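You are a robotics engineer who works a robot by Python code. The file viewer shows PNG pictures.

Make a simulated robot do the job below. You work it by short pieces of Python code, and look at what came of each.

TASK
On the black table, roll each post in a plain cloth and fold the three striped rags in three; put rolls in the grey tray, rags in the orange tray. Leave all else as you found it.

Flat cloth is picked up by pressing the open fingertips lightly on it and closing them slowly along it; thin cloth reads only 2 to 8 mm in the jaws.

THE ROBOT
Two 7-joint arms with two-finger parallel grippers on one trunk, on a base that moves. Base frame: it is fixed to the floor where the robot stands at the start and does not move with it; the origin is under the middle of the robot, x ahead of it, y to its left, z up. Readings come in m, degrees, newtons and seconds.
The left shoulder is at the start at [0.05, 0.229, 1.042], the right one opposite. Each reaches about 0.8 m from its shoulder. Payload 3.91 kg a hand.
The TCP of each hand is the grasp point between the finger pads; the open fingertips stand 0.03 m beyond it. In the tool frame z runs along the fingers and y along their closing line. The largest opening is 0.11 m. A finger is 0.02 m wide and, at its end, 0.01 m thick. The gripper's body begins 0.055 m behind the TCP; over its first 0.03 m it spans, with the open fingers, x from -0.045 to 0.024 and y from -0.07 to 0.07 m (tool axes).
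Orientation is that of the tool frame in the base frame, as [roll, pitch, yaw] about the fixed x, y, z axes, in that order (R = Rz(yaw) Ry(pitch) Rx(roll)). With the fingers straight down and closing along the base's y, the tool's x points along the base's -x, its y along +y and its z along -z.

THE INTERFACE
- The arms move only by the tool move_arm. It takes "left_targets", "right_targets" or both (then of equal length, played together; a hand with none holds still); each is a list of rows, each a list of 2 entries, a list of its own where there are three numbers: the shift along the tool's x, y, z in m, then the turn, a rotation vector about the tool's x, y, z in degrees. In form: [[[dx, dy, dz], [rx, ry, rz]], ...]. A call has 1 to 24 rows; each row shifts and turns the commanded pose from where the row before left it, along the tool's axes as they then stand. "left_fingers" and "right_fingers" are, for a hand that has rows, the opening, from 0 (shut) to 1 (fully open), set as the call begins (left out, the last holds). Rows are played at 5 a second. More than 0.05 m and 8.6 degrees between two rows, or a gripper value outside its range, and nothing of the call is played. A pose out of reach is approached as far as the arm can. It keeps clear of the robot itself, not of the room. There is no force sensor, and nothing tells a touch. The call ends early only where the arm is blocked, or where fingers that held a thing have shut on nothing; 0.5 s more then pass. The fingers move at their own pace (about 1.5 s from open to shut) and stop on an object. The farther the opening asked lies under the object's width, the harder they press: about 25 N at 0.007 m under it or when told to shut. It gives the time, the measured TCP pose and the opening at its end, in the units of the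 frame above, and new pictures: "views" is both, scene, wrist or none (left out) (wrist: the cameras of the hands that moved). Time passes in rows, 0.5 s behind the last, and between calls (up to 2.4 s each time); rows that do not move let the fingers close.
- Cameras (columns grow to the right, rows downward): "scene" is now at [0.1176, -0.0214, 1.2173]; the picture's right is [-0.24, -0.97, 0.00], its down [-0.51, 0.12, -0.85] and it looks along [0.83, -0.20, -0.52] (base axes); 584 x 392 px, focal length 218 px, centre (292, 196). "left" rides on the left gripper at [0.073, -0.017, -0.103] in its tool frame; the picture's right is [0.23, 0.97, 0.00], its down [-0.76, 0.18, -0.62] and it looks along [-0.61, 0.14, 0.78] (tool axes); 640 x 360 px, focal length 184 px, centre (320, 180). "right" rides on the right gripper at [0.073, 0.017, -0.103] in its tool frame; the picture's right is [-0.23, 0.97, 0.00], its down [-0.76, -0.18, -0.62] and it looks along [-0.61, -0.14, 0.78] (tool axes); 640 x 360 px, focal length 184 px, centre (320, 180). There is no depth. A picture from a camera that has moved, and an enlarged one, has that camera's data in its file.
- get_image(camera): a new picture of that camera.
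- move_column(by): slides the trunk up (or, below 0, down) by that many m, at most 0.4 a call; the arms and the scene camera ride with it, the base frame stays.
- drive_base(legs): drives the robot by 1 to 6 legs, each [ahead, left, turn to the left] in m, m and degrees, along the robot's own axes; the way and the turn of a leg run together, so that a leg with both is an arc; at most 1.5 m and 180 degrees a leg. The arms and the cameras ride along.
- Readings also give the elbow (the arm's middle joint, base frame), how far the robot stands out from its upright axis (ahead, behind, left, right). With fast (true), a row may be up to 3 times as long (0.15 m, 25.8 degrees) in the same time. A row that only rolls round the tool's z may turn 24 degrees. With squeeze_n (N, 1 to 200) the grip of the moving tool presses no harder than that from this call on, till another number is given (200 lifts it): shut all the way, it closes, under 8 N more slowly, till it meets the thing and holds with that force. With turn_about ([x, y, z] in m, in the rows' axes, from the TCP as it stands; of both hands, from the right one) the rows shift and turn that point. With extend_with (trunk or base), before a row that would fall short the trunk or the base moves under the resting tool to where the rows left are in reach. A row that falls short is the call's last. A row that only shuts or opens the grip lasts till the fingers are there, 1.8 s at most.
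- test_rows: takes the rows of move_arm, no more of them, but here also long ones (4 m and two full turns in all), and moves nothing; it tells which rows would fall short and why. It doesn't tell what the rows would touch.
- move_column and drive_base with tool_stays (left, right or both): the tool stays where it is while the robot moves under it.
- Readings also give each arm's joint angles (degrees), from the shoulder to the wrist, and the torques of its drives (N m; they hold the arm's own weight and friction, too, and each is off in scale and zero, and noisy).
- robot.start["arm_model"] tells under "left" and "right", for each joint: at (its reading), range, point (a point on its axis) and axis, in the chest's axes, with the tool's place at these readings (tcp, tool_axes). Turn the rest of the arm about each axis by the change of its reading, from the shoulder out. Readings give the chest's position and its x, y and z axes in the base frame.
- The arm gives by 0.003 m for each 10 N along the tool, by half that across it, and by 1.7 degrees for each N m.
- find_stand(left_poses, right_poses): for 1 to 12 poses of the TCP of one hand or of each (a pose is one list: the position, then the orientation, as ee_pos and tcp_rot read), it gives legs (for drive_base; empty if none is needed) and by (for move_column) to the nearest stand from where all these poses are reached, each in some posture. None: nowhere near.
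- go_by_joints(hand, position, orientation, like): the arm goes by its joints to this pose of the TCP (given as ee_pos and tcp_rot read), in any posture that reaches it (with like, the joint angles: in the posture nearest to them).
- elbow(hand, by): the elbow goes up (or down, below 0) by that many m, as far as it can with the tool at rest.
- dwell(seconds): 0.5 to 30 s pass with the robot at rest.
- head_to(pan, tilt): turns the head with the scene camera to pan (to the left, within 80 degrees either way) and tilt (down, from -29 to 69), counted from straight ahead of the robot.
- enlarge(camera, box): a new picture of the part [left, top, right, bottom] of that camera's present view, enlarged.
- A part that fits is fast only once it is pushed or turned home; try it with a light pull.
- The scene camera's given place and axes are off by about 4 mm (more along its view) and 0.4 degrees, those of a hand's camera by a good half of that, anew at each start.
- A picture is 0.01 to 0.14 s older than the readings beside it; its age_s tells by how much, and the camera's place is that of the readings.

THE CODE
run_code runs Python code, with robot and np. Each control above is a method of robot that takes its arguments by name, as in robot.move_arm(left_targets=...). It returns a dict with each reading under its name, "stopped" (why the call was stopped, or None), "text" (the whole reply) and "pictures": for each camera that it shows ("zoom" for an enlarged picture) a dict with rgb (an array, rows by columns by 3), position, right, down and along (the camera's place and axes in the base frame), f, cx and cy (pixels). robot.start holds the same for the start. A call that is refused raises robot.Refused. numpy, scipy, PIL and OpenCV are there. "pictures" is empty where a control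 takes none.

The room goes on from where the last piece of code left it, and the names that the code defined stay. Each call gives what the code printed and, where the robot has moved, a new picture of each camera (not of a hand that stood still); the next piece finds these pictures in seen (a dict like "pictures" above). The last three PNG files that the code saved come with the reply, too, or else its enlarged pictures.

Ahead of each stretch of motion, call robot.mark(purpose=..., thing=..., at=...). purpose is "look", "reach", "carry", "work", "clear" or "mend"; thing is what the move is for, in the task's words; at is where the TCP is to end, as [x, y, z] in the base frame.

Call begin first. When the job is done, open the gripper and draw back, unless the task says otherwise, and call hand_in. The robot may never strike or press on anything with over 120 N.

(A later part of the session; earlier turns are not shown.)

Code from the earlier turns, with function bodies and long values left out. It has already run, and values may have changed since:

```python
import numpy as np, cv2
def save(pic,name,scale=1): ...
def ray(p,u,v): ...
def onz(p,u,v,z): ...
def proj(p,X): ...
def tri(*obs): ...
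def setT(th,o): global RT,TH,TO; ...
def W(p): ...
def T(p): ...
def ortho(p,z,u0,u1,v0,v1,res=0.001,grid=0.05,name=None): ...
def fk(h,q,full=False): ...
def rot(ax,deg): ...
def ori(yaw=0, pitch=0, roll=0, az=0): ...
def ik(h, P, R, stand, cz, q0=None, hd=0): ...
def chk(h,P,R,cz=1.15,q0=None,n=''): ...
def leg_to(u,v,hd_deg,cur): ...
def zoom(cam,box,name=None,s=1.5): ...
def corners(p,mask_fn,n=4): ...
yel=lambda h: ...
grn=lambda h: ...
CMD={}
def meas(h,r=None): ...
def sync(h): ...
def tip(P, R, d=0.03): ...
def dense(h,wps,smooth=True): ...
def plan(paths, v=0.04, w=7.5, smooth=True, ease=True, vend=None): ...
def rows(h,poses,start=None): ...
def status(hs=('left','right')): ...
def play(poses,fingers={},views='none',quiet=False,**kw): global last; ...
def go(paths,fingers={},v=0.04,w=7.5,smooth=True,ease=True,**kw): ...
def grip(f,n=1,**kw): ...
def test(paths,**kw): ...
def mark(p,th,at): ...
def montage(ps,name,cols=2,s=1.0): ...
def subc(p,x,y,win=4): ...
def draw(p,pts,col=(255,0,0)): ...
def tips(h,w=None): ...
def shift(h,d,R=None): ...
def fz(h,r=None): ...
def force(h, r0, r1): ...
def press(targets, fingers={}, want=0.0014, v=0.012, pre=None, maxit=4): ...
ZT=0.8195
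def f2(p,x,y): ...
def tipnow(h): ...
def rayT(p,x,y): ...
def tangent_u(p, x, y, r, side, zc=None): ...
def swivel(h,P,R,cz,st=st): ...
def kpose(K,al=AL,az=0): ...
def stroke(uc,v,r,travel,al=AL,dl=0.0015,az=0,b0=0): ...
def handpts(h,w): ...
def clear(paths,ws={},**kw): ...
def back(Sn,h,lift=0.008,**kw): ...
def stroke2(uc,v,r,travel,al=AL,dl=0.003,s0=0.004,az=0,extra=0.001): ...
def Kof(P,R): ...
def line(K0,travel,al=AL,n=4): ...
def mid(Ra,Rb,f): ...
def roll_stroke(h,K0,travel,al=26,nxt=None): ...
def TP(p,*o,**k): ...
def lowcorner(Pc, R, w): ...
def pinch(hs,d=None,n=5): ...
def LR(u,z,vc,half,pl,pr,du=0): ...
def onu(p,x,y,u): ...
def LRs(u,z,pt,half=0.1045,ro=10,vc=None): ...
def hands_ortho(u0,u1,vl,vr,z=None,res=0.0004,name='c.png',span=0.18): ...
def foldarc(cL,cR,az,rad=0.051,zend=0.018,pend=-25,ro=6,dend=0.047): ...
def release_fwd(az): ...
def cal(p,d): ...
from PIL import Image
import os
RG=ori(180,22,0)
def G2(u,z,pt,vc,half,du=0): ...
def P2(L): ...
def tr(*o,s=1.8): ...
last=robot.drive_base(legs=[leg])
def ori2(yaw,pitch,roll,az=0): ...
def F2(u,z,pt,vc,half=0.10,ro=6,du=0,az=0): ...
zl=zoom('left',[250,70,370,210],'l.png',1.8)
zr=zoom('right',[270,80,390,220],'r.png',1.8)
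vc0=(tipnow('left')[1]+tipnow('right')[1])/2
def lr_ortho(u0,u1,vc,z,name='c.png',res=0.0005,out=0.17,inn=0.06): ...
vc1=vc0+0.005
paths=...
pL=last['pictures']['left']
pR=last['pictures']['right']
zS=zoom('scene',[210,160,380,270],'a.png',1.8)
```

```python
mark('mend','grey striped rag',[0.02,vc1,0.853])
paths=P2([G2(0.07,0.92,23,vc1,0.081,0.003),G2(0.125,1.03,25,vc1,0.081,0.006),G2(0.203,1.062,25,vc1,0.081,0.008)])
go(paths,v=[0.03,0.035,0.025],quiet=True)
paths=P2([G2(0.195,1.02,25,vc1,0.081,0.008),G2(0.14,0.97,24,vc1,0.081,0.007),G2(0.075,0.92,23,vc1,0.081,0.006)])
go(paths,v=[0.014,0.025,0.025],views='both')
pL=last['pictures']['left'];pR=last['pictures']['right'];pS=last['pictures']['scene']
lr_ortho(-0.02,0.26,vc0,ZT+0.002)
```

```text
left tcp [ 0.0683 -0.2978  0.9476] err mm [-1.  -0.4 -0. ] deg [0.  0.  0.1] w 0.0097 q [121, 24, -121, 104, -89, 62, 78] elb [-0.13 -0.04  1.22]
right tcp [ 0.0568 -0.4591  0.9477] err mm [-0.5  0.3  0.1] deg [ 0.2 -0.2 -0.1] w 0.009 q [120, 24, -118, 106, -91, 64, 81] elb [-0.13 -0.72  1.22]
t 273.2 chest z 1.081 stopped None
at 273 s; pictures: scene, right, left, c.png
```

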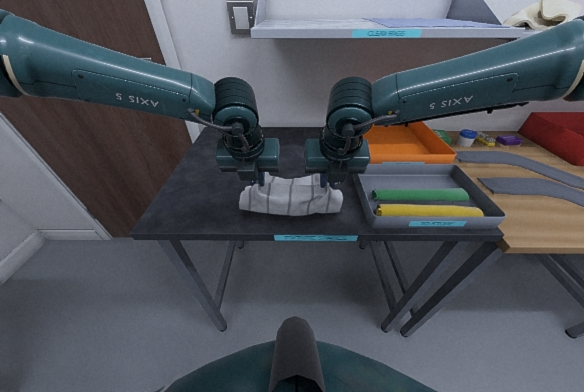

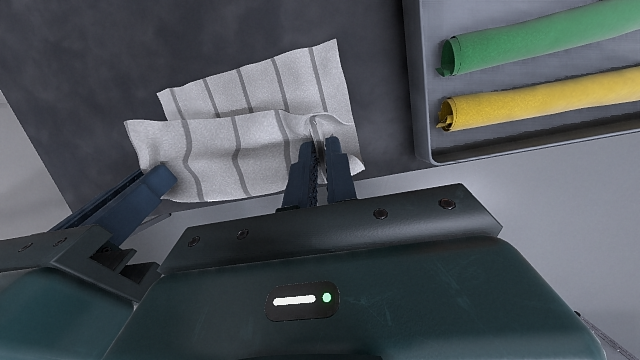

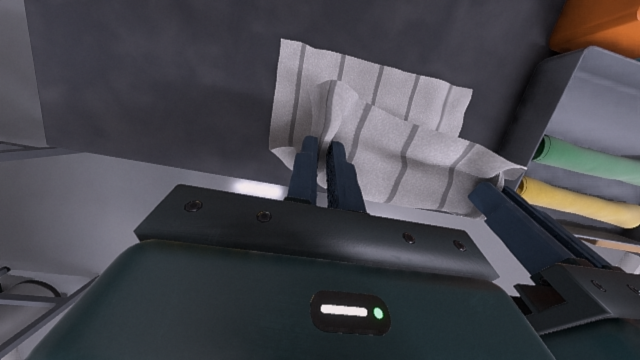

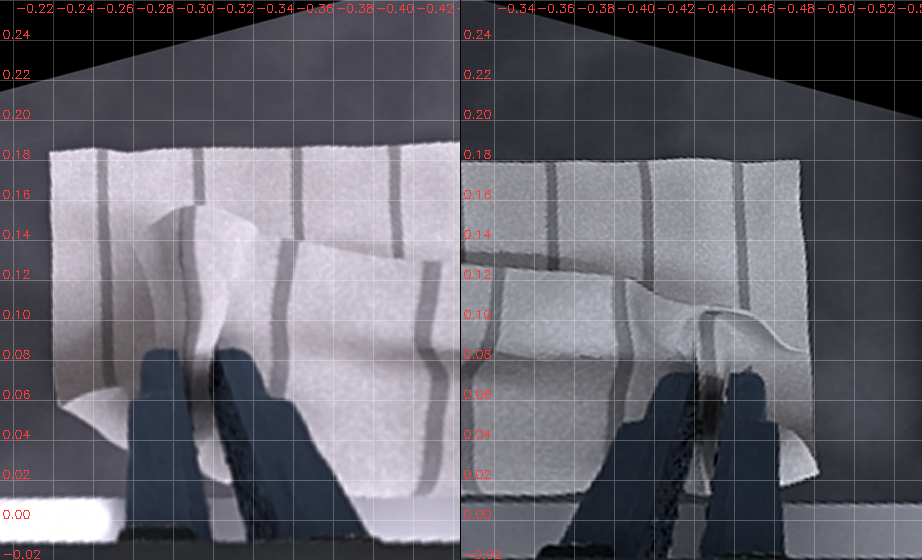

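```python
vc2=-0.367
mark('work','grey striped rag',[0.03,vc2,0.853])
paths=P2([G2(0.035,0.882,23,-0.372,0.081,0.003),G2(0.018,0.858,22,-0.369,0.081,0.0),G2(0.03,0.843,22,vc2,0.081,-0.003),G2(0.041,0.832,22,vc2,0.081,-0.004)])
go(paths,v=[0.022,0.014,0.01,0.01],views='both')
pL=last['pictures']['left'];pR=last['pictures']['right'];pS=last['pictures']['scene']
lr_ortho(-0.06,0.22,vc2,ZT+0.002)
zS=zoom('scene',[210,160,380,270],'a.png',1.8)
```

```text
left tcp [ 0.025  -0.2863  0.8598] err mm [-0.8 -0.3 -0. ] deg [0.2 0.  0.2] w 0.0097 q [115, 24, -128, 114, -103, 56, 93] elb [-0.12 -0.04  1.19]
right tcp [ 0.0334 -0.4475  0.8597] err mm [-0.4  0.5 -0.1] deg [0.2 0.1 0.1] w 0.009 q [111, 21, -122, 109, -103, 60, 92] elb [-0.1  -0.71  1.18]
t 275.6 chest z 1.0813 stopped None
at 276 s; pictures: scene, right, left, c.png, a.png
```

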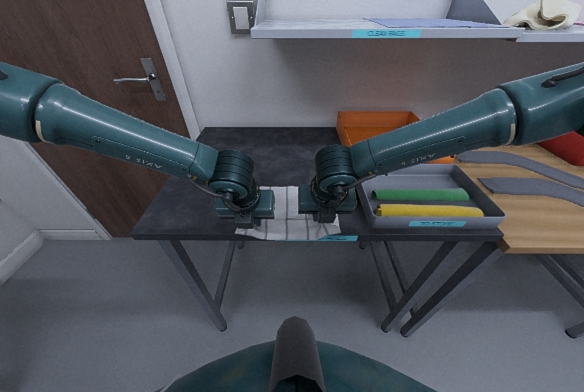

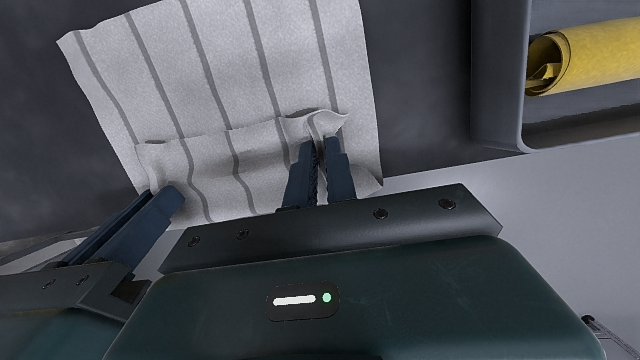

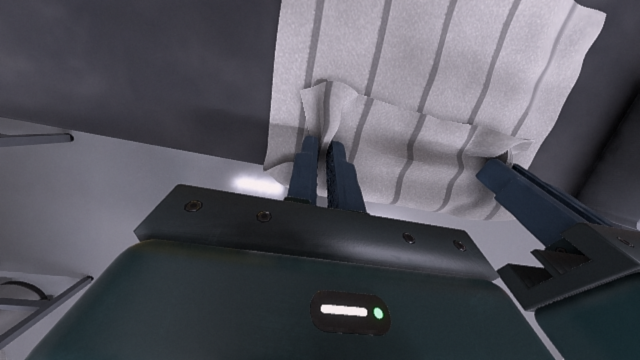

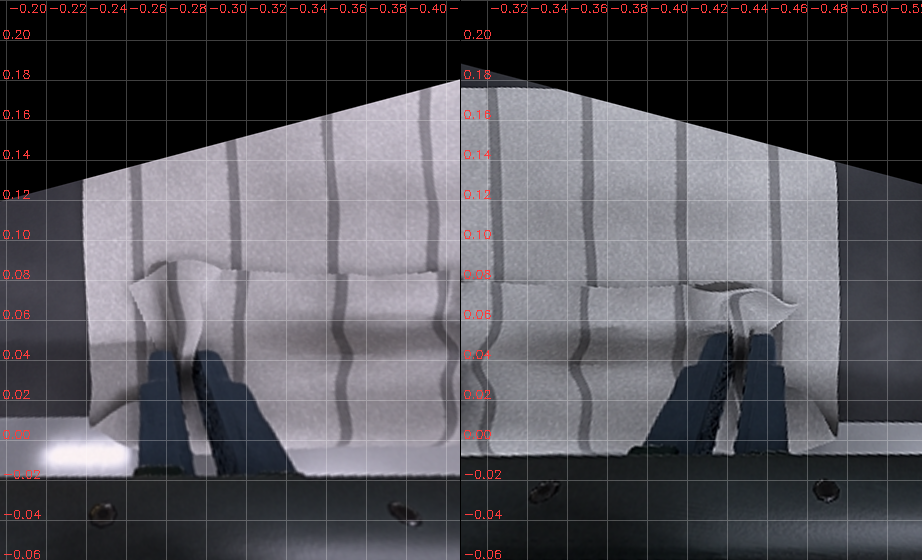

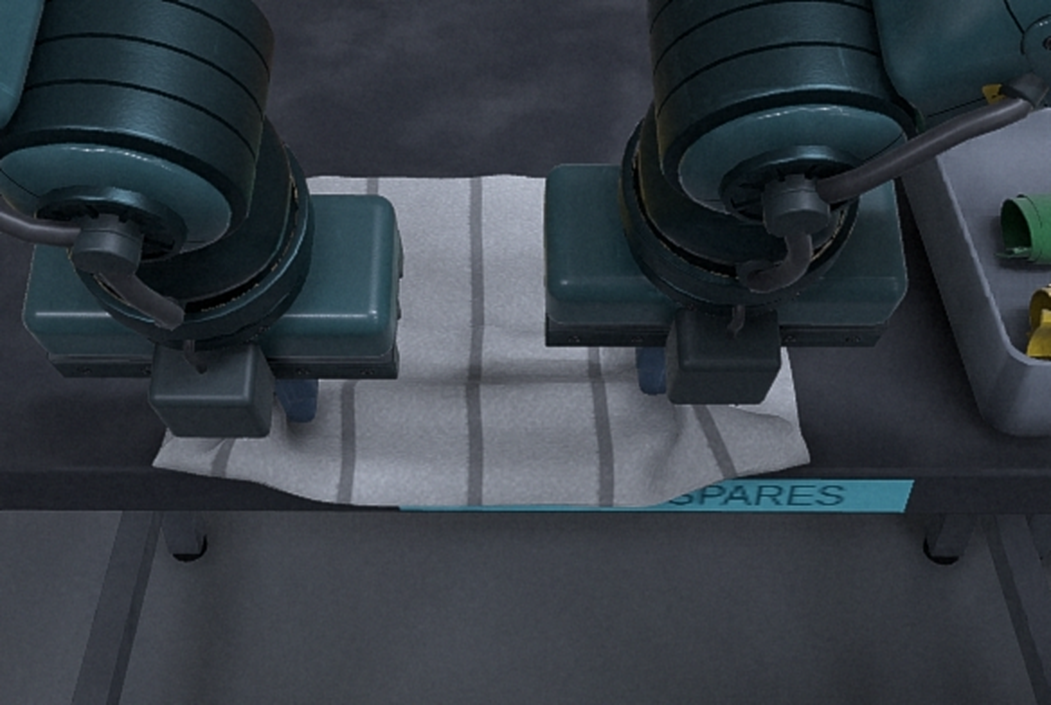

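```python
press({'left':([0.031,-0.286,0.8242],RG),'right':([0.039,-0.448,0.8222],RG)},want=0.0012,v=0.006)
seq=[0.009,0.016,0.019,0.019]
play({'left':[shift('left',[0,s,0]) for s in seq],'right':[shift('right',[0,-s,0]) for s in seq]},{'left':0.047,'right':0.047},squeeze_n=200,views='both')
pL=last['pictures']['left'];pR=last['pictures']['right'];pS=last['pictures']['scene']
lr_ortho(-0.06,0.22,vc2,ZT+0.002)
zS=zoom('scene',[210,160,380,270],'a.png',1.8)
```

```text
{'left': (np.float64(1.4), [-1.9, 0.9, -1.1], 0.8256), 'right': (np.float64(1.1), [-1.0, -0.3, -2.3], 0.8233)}
left tcp [ 0.0185 -0.2681  0.8533] err mm [-1.3 -1.1  1.3] deg [ 0.1 -0.2  0.1] w 0.0465 q [113, 29, -127, 116, -107, 58, 92] elb [-0.12 -0.02  1.18]
right tcp [ 0.0272 -0.4659  0.8517] err mm [-0.5  1.1  1.7] deg [ 0.3 -0.1  0.1] w 0.047 q [111, 24, -125, 112, -106, 58, 94] elb [-0.11 -0.72  1.18]
t 277.4 chest z 1.0815 stopped None
at 277 s; pictures: scene, right, left, c.png, a.png
```

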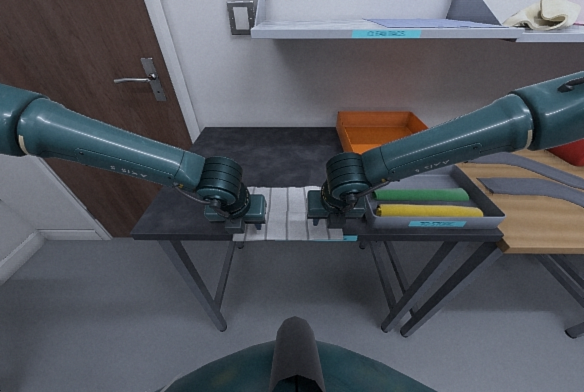

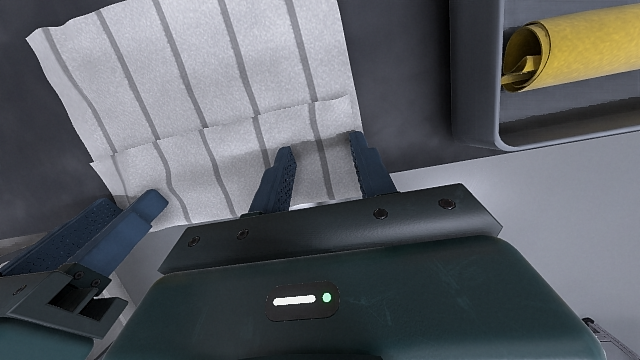

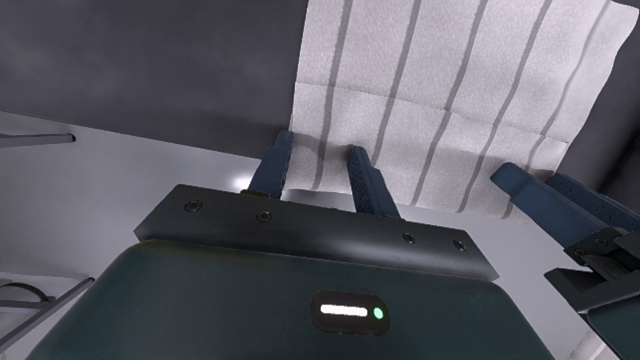

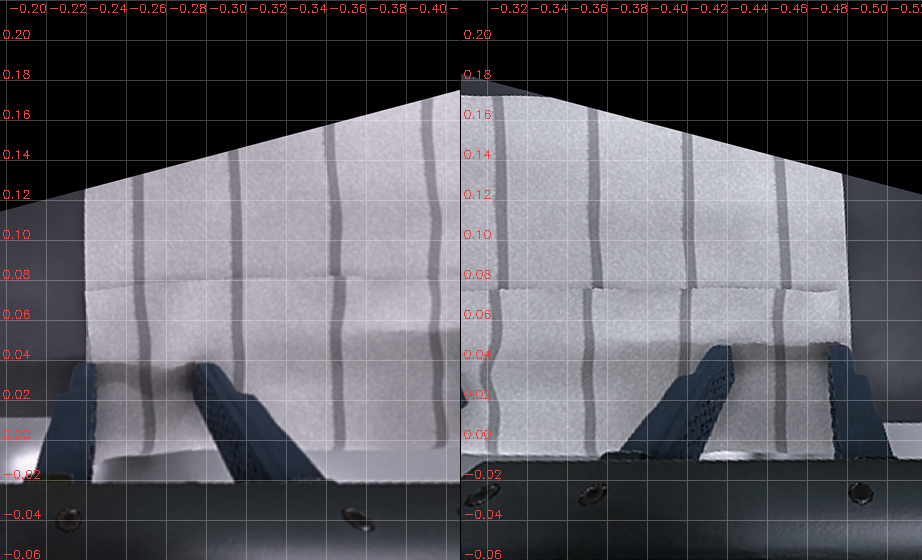

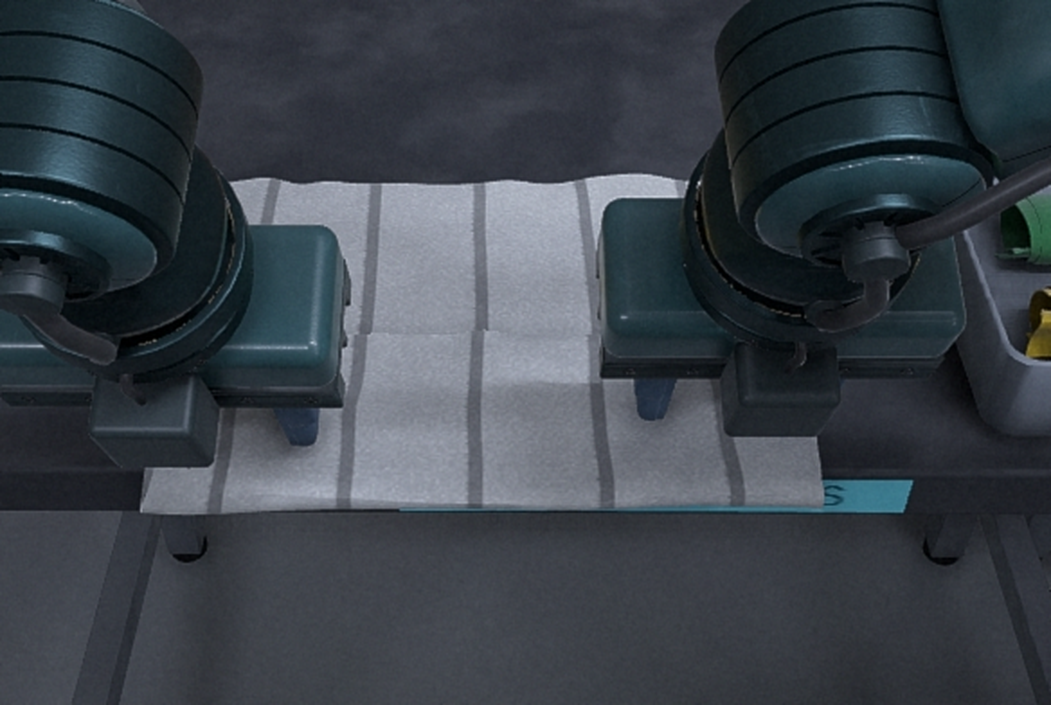

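```python
RLp=ori(90,0,-6);RRp=ori(-90,0,6)
paths={}
for h,g,R in(('left',np.array([0.150,-0.266,0.836]),RLp),('right',np.array([0.150,-0.478,0.836]),RRp)):
    t0=tipnow(h); R0_=CMD[h][1]; s=1 if h=='left' else -1
    paths[h]=[(tip(t0+[0.002,0,0.018],R0_),R0_),(tip((t0+g)/2*[1,1,0]+[0,s*0.004,0.855],mid(R0_,R,0.5)),mid(R0_,R,0.5)),(tip(g,R),R)]
clear(paths,v=0.02); test(paths,v=0.02)
mark('reach','far corners of the grey striped rag',[0.15,-0.372,0.851])
go(paths,v=0.02,views='both')
pL=last['pictures']['left'];pR=last['pictures']['right'];pS=last['pictures']['scene']
hands_ortho(-0.04,0.22,-0.266,-0.478,z=ZT+0.002,res=0.0005)
```

```text
left lowest tip 0.833 body 0.898 highest under shelf None max u 0.220
right lowest tip 0.831 body 0.896 highest under shelf None max u 0.220
rows 15 hand gap 0.036
15 rows: every row is in reach
left tcp [ 0.1494 -0.2635  0.8661] err mm [-0.6 -0.7  0.3] deg [-0.2  0.1  0.1] w 0.0467 q [98, 19, -111, 62, -69, 74, -52] elb [-0.09 -0.07  1.12]
right tcp [ 0.1498 -0.4798  0.8656] err mm [-0.2  1.3 -0.2] deg [0.2 0.  0.2] w 0.047 q [97, 16, -110, 61, -70, 74, -50] elb [-0.08 -0.68  1.11]
t 280.9 chest z 1.0817 stopped None
at 281 s; pictures: scene, right, left, c.png
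```

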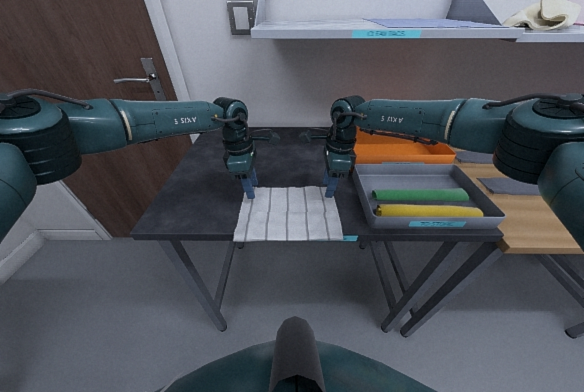

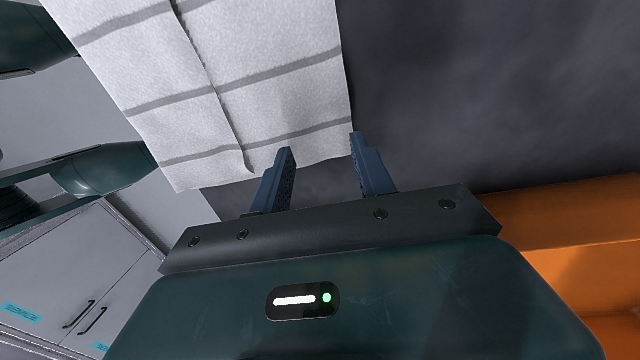

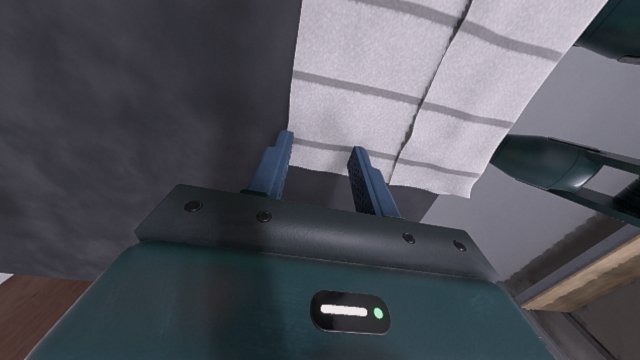

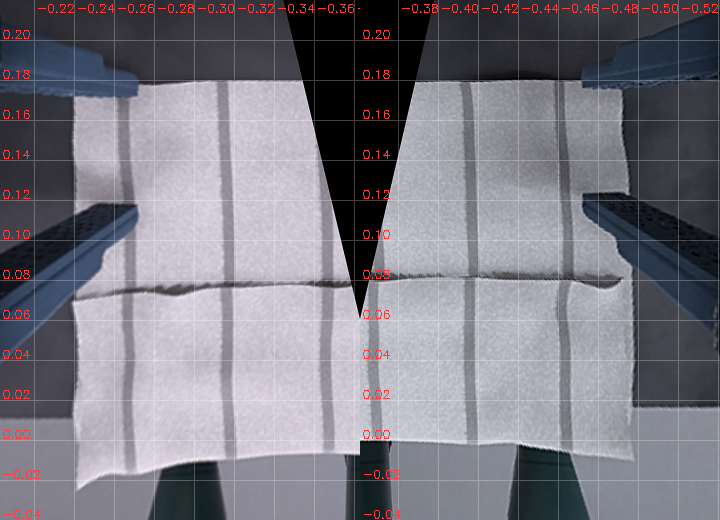

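```python
press({'left':([0.152,-0.262,0.8193],RLp),'right':([0.1545,-0.472,0.8183],RRp)},fingers={'left':0.039,'right':0.039},want=0.0026,v=0.006)
seq=np.linspace(0.003,0.016,8)
play({h:[shift(h,[-s,0,0]) for s in seq] for h in CMD},{h:0 for h in CMD},squeeze_n=7.9)
play({h:[shift(h,[-s,0,z]) for s,z in((0.002,0),(0.003,0),(0.003,0.001))] for h in CMD},{h:0 for h in CMD},squeeze_n=25,views='both')
pL=last['pictures']['left'];pR=last['pictures']['right'];pS=last['pictures']['scene']
hands_ortho(-0.04,0.22,-0.266,-0.478,z=ZT+0.002,res=0.0005)
zS=zoom('scene',[210,160,380,270],'a.png',1.8)
```

```text
{'left': (np.float64(3.1), [-0.9, 1.8, -4.0], 0.8224), 'right': (np.float64(2.1), [-1.0, -0.3, -2.6], 0.8204)}
{'left': (np.float64(3.1), [-0.4, 0.9, -4.5], 0.8224), 'right': (np.float64(2.6), [-0.4, 0.3, -3.1], 0.8204)}
left tcp [ 0.1355 -0.2598  0.852 ] err mm [-0.5 -0.9  2.9] deg [-0.3 -0.3  0. ] w 0.008 q [98, 22, -112, 68, -71, 71, -49] elb [-0.09 -0.06  1.11]
right tcp [ 0.1383 -0.4738  0.8504] err mm [-0.2  1.3  2.8] deg [ 0.2 -0.3  0.4] w 0.0095 q [96, 17, -110, 65, -72, 72, -47] elb [-0.08 -0.69  1.11]
t 284.6 chest z 1.0817 stopped None
left tcp [ 0.1327 -0.2601  0.852 ] err mm [-0.3 -1.2  1.9] deg [-0.3 -0.1  0. ] w 0.0027 q [98, 22, -114, 68, -70, 70, -49] elb [-0.09 -0.06  1.12]
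right tcp [ 0.1359 -0.4741  0.8501] err mm [0.4 1.  1.5] deg [ 0.1 -0.4 -0.1] w 0.0027 q [97, 18, -112, 66, -71, 70, -46] elb [-0.08 -0.69  1.11]
t 285.5 chest z 1.0811 stopped None
at 286 s; pictures: scene, right, left, c.png, a.png
```

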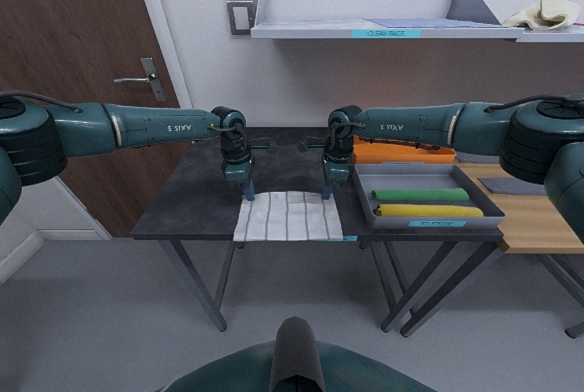

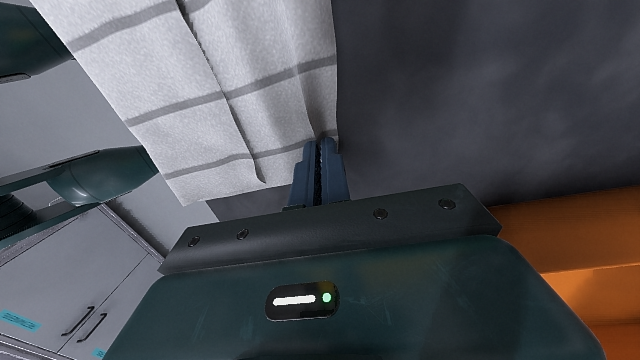

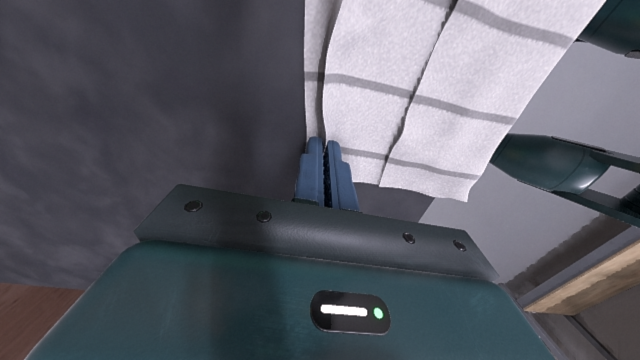

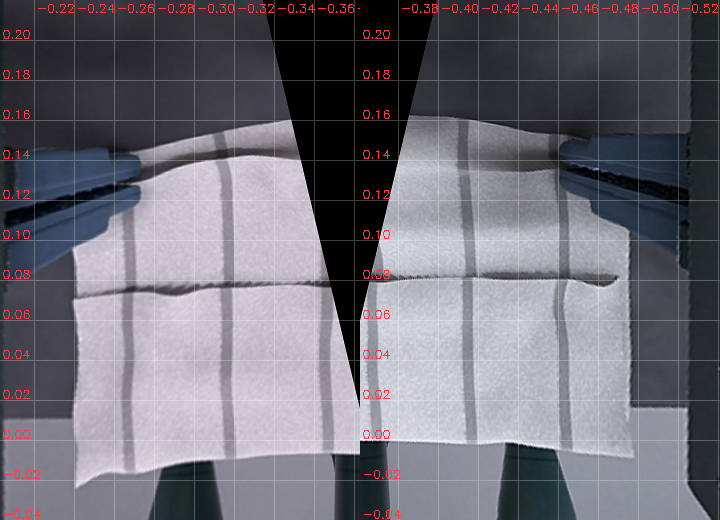

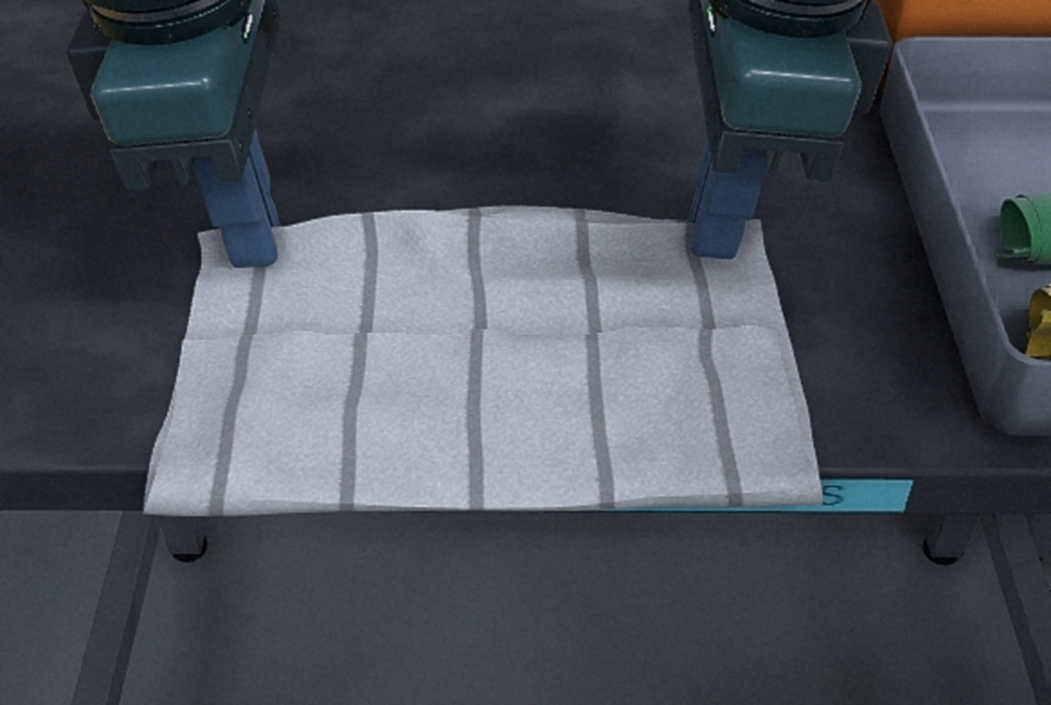

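```python
def F3(uL,uR,z,pt,vL,vR,ro=6):
    Rl=ori2(90,pt,-ro);Rr=ori2(-90,pt,ro)
    return (tip([uL,vL,z],Rl),Rl),(tip([uR,vR,z],Rr),Rr)
def fold_back(cL,cR,vL,vR,r=0.051,dend=0.049,zend=0.019,pend=30):
    return P2([F3(cL-s,cR-s,ZT+z,pend*f,vL,vR) for s,z,f in [(-0.95*r,0.012,0.0),(-0.75*r,0.028,0.15),(-0.2*r,0.85*r,0.45),(0.5*r,0.75*r,0.8),(dend,zend,1)]])
paths=fold_back(0.081,0.085,-0.262,-0.472)
clear(paths,v=0.013); test(paths,v=0.013)
mark('work','grey striped rag',[0.02,-0.367,0.865])
go(paths,v=0.013,views='both')
pL=last['pictures']['left'];pR=last['pictures']['right'];pS=last['pictures']['scene']
hands_ortho(-0.04,0.16,-0.266,-0.478,z=ZT+0.005,res=0.0005)
zS=zoom('scene',[210,160,380,270],'a.png',1.8)
```

```text
left lowest tip 0.825 body 0.875 highest under shelf None max u 0.202
right lowest tip 0.825 body 0.875 highest under shelf None max u 0.205
rows 13 hand gap 0.034
13 rows: every row is in reach
left tcp [ 0.0163 -0.2595  0.8644] err mm [-0.8 -0.7  0.1] deg [-0.2 -0.1  0.1] w 0.0025 q [112, 37, -125, 124, -122, 56, 7] elb [-0.14  0.02  1.16]
right tcp [ 0.021  -0.4748  0.8646] err mm [-0.1  0.3  0.3] deg [ 0.2  0.1 -0.1] w 0.0027 q [111, 31, -124, 121, -120, 57, 10] elb [-0.12 -0.76  1.17]
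t 288.6 chest z 1.0807 stopped None
at 289 s; pictures: scene, right, left, c.png, a.png
```

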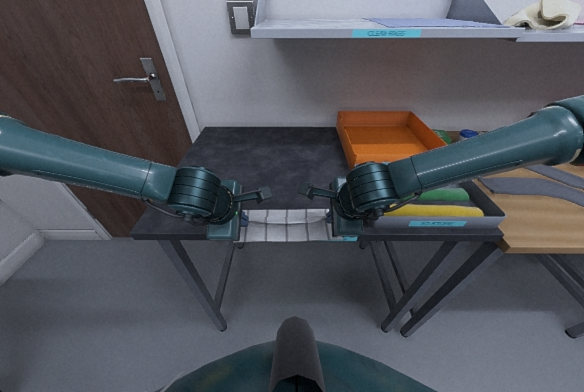

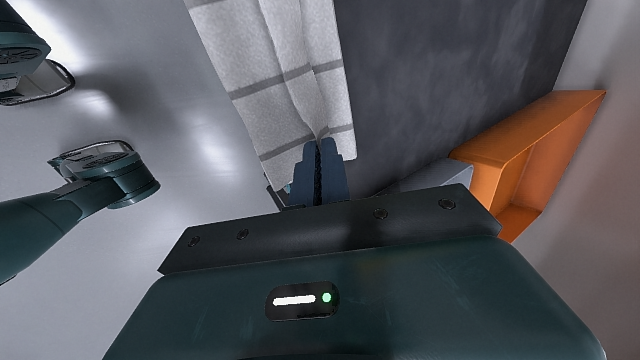

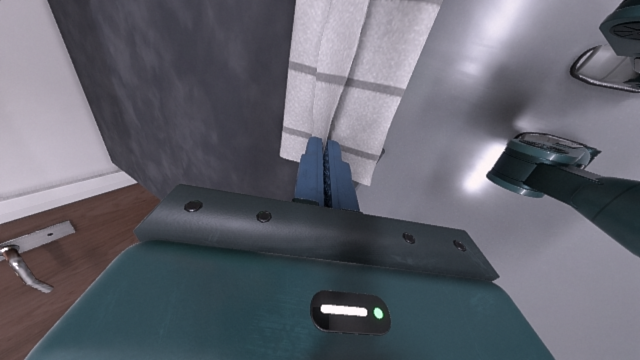

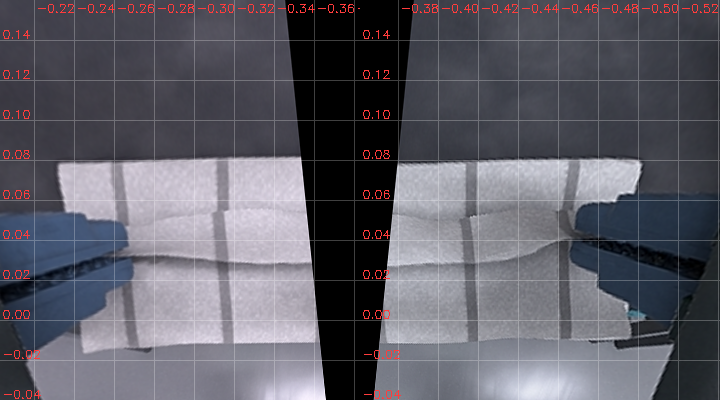

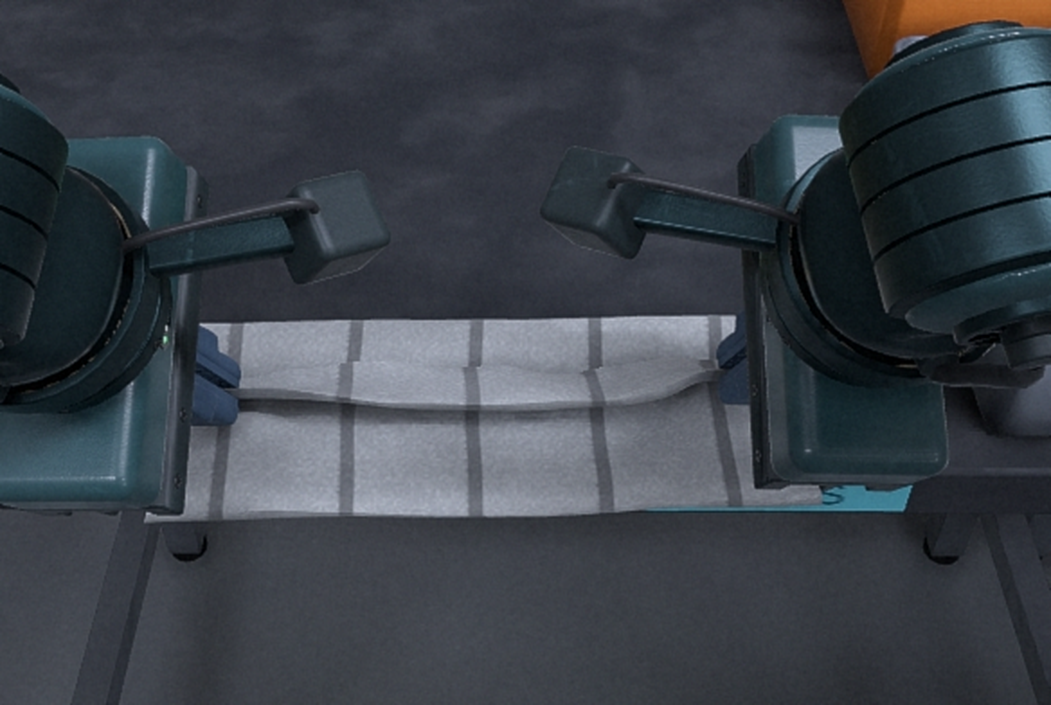

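```python
play({h:[shift(h,[-0.003,0,0]),shift(h,[-0.006,0,0])] for h in CMD},quiet=True)
paths=P2([F3(0.022,0.026,ZT+0.022,20,-0.262,-0.472),F3(0.02,0.023,ZT+0.023,6,-0.262,-0.472)])
go(paths,{'left':0.07,'right':0.07},v=0.01,w=6,squeeze_n=200,views='both')
pL=last['pictures']['left'];pR=last['pictures']['right'];pS=last['pictures']['scene']
hands_ortho(-0.04,0.16,-0.266,-0.478,z=ZT+0.005,res=0.0005)
zS=zoom('scene',[210,160,380,270],'a.png',1.8)
```

```text
left tcp [ 0.0168 -0.2596  0.8721] err mm [-0.1 -0.8 -0.1] deg [-0.1  0.1  0.1] w 0.07 q [111, 34, -121, 107, -81, 60, -23] elb [-0.13  0.01  1.17]
right tcp [ 0.0196 -0.475   0.8722] err mm [-0.3  0.1  0. ] deg [ 0.1 -0.1  0.3] w 0.07 q [110, 30, -119, 105, -81, 60, -20] elb [-0.12 -0.75  1.17]
t 290.8 chest z 1.0816 stopped None
at 291 s; pictures: scene, right, left, c.png, a.png
```

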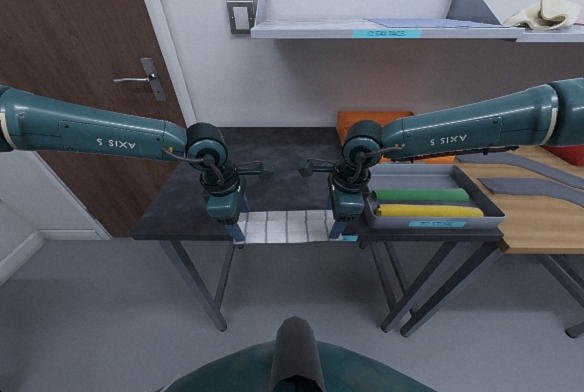

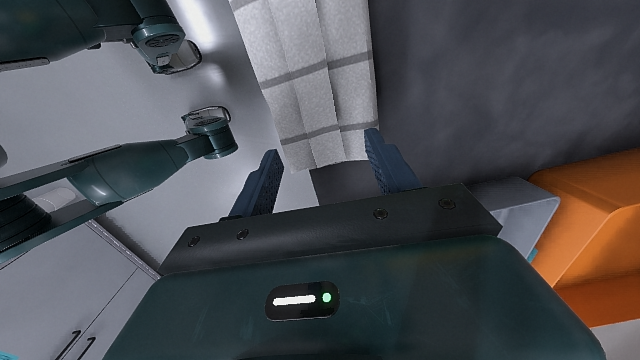

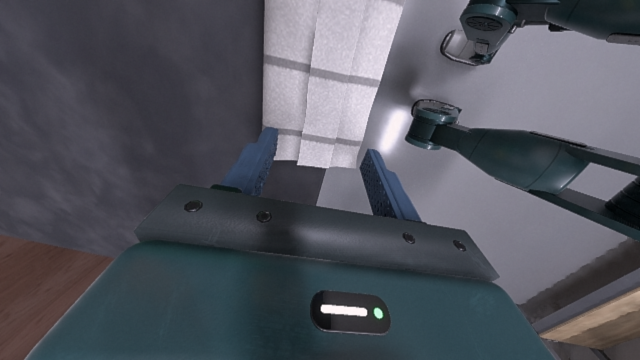

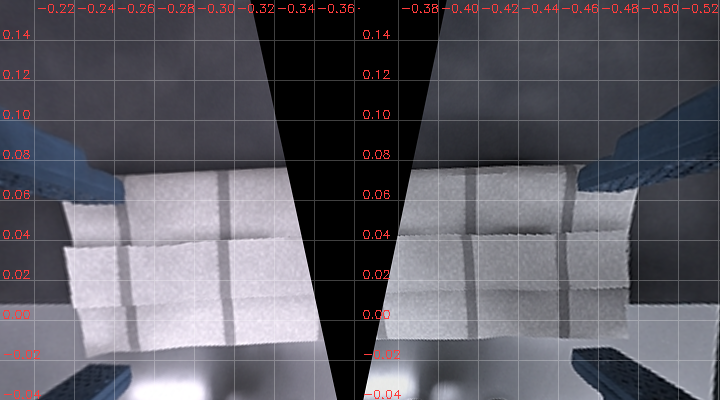

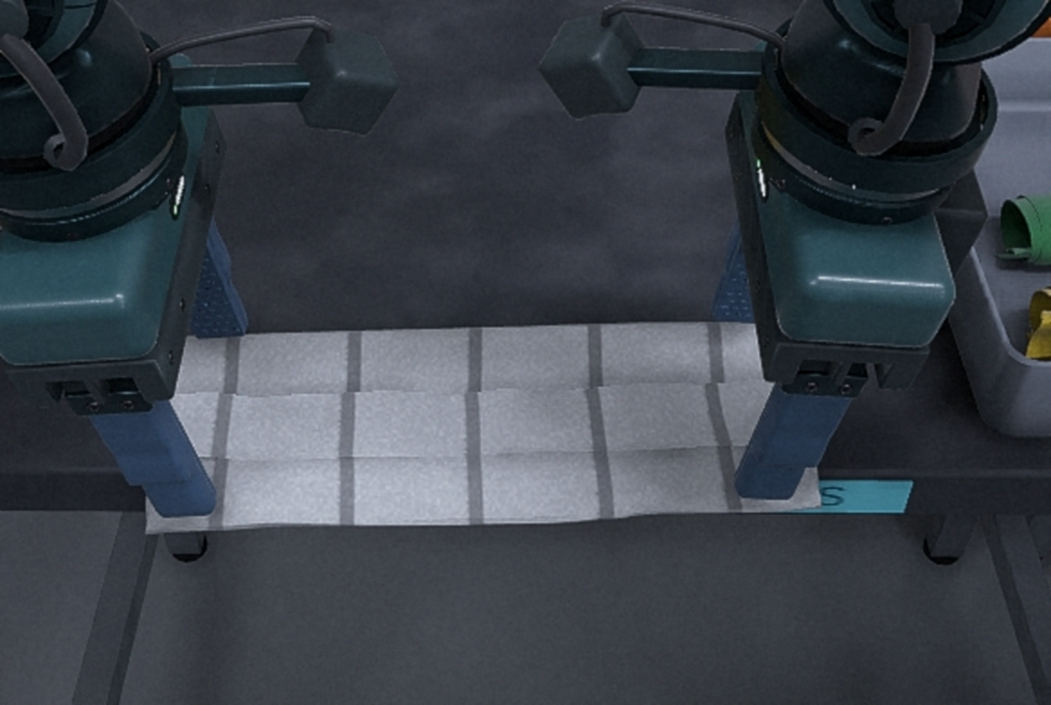

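```python
mark('work','hem of the grey striped rag',[0.053,-0.367,0.853])
paths=P2([F3(0.028,0.032,ZT+0.03,3,-0.261,-0.473),F3(0.053,0.058,ZT+0.028,0,-0.26,-0.474),F3(0.054,0.059,ZT+0.012,0,-0.26,-0.474)])
go(paths,{'left':0.0,'right':0.0},v=[0.008,0.008,0.008],quiet=True)
Rl=ori2(90,0,-6);Rr=ori2(-90,0,6)
press({'left':([0.054,-0.26,0.8232],Rl),'right':([0.059,-0.474,0.8217],Rr)},want=0.0013,v=0.006)
pL=robot.get_image(camera='left')['pictures']['left'];pR=robot.get_image(camera='right')['pictures']['right']
hands_ortho(-0.04,0.16,-0.266,-0.478,z=ZT+0.005,res=0.0005)
```

```text
{'left': (np.float64(1.6), [1.0, -1.4, -4.6], 0.8248), 'right': (np.float64(1.2), [0.8, 1.3, -3.4], 0.8229)}
at 294 s; pictures: scene, right, left, c.png
```

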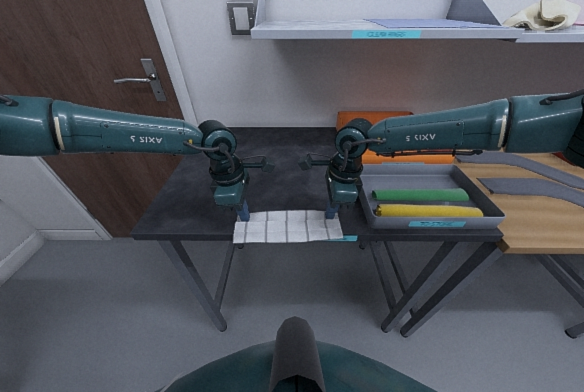

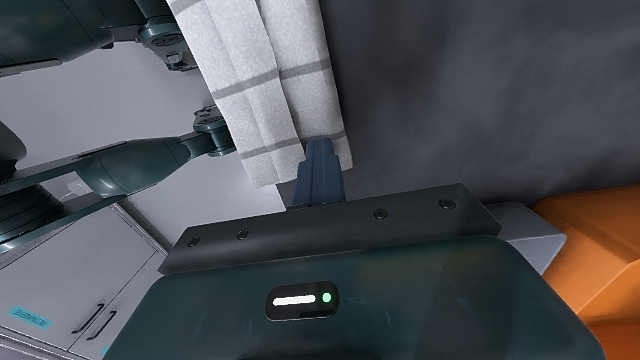

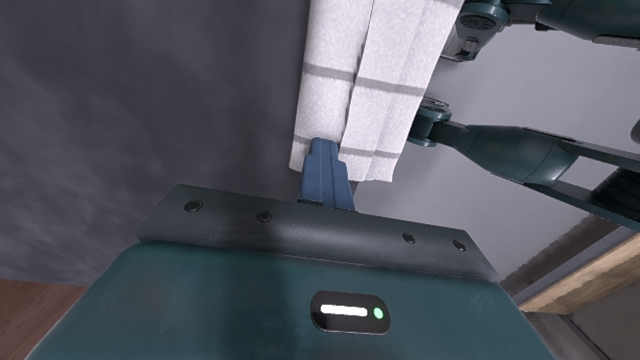

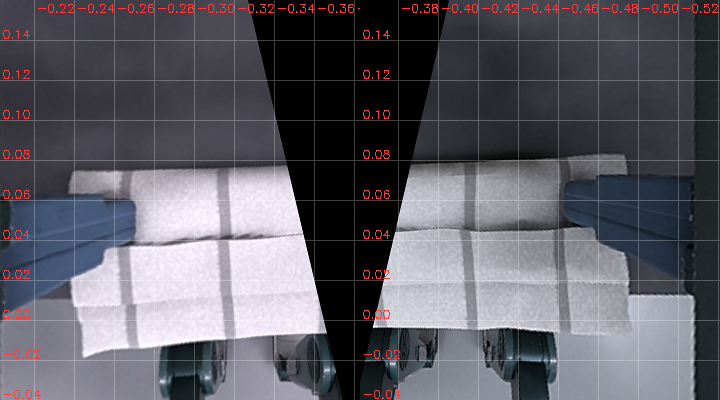

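```python
zl_,zr_=tipnow('left')[2],tipnow('right')[2]
def pinopen(uL,uR,vL,vR,zl_,zr_,w=0.054):
    out={'left':[],'right':[]}
    for f in (0.45,0.75,0.95,1.0):
        s=f*w/2; pt=-2*f
        Rl=ori2(90,pt,-6);Rr=ori2(-90,pt,6); dz=s*np.sin(np.radians(-pt))
        out['left'].append((tip([uL-s,vL,zl_+dz],Rl),Rl)); out['right'].append((tip([uR-s,vR,zr_+dz],Rr),Rr))
    return play(out,{'left':w,'right':w},views='both')
pinopen(0.054,0.059,-0.26,-0.474,zl_,zr_)
pL=last['pictures']['left'];pR=last['pictures']['right'];pS=last['pictures']['scene']
hands_ortho(-0.04,0.16,-0.266,-0.478,z=ZT+0.005,res=0.0005)
zS=zoom('scene',[210,160,380,270],'a.png',1.8)
```

```text
left tcp [ 0.0275 -0.2575  0.8554] err mm [-0.6 -0.6  1.4] deg [-0.2 -0.4  0. ] w 0.054 q [106, 32, -119, 98, -74, 64, -32] elb [-0.12 -0.    1.15]
right tcp [ 0.0327 -0.4763  0.8537] err mm [-0.3  0.8  1.2] deg [ 0.2 -0.3  0.2] w 0.0537 q [104, 28, -116, 95, -74, 65, -29] elb [-0.11 -0.74  1.14]
t 294.9 chest z 1.0816 stopped None
at 295 s; pictures: scene, right, left, c.png, a.png
```

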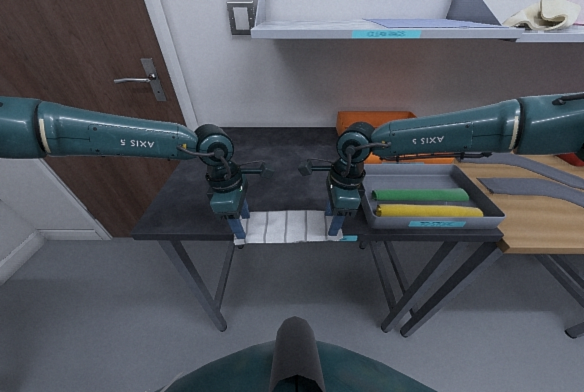

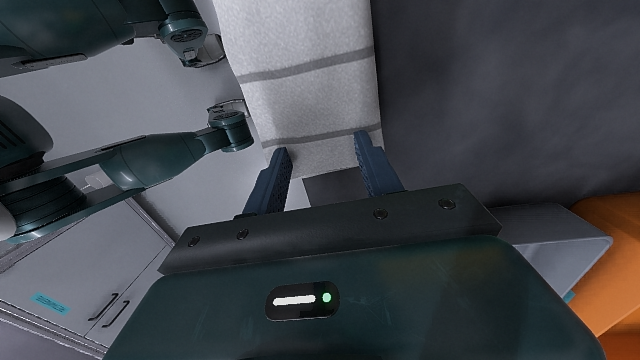

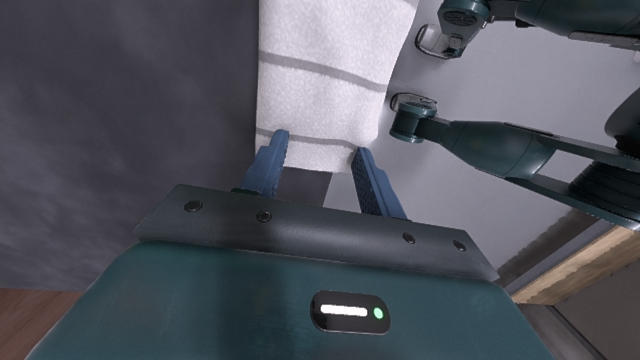

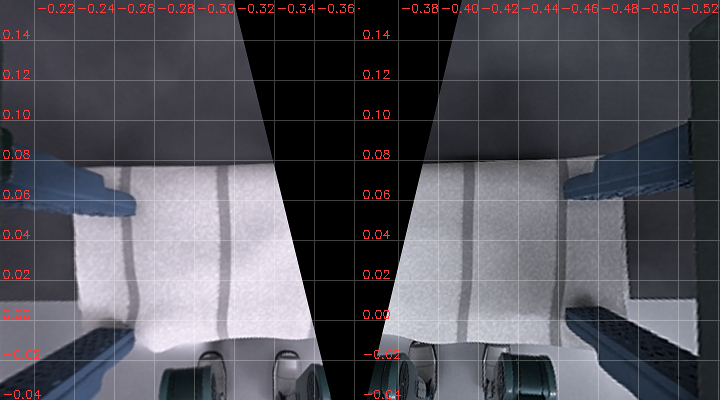

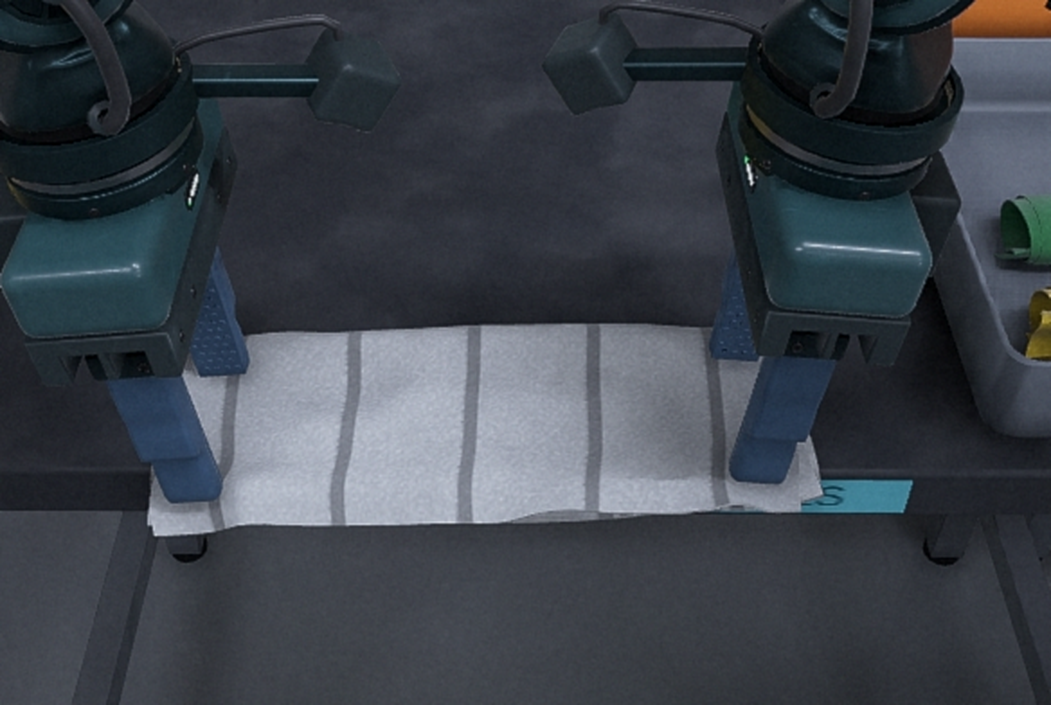

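```python
vL,vR=-0.265,-0.468
paths=P2([F3(0.022,0.027,ZT+0.018,0,-0.261,-0.473),F3(-0.004,-0.002,ZT+0.027,20,-0.263,-0.470,7),F3(-0.001,0.0,ZT+0.018,44,vL,vR,8),F3(0.011,0.012,ZT+0.007,48,vL,vR,8)])
clear(paths,ws={'left':0.07,'right':0.07},v=0.012); test(paths,v=0.012)
```

```text
left lowest tip 0.792 body 0.829 highest under shelf None max u 0.099
right lowest tip 0.792 body 0.829 highest under shelf None max u 0.104
rows 11 hand gap 0.036
11 rows: every row is in reach
at 295 s; pictures: scene
```

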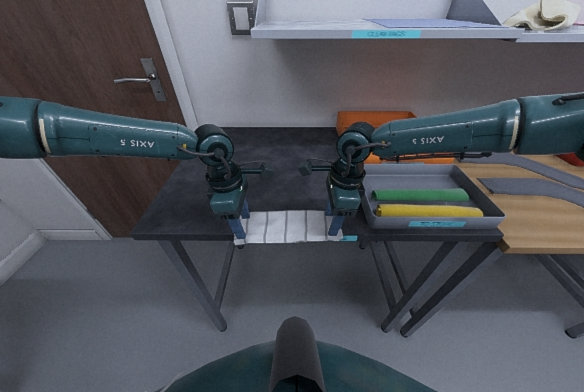

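```python
mark('reach','folded grey striped rag',[-0.011,-0.367,0.847])
go({h:p[:2] for h,p in paths.items()},v=0.013,quiet=True)
go({h:p[2:] for h,p in paths.items()},{'left':0.07,'right':0.07},v=0.008,views='both')
pL=last['pictures']['left'];pR=last['pictures']['right'];pS=last['pictures']['scene']
zl=zoom('left',[220,60,440,220]);zr=zoom('right',[200,60,420,220]);montage([zl,zr],'c.png',cols=2)
zS=zoom('scene',[210,160,380,270],'a.png',1.8)
```

```text
left tcp [-0.0111 -0.2614  0.8466] err mm [-0.1 -0.6  0.2] deg [-0.1 -0.  -0.1] w 0.07 q [101, 39, -128, 135, -160, 69, 26] elb [-0.14  0.03  1.12]
right tcp [-0.0098 -0.4717  0.8463] err mm [ 0.3  0.5 -0.1] deg [ 0.2 -0.1  0. ] w 0.07 q [104, 29, -130, 133, -156, 71, 34] elb [-0.11 -0.75  1.14]
t 298.7 chest z 1.0806 stopped None
at 299 s; pictures: scene, right, left, c.png, a.png
```

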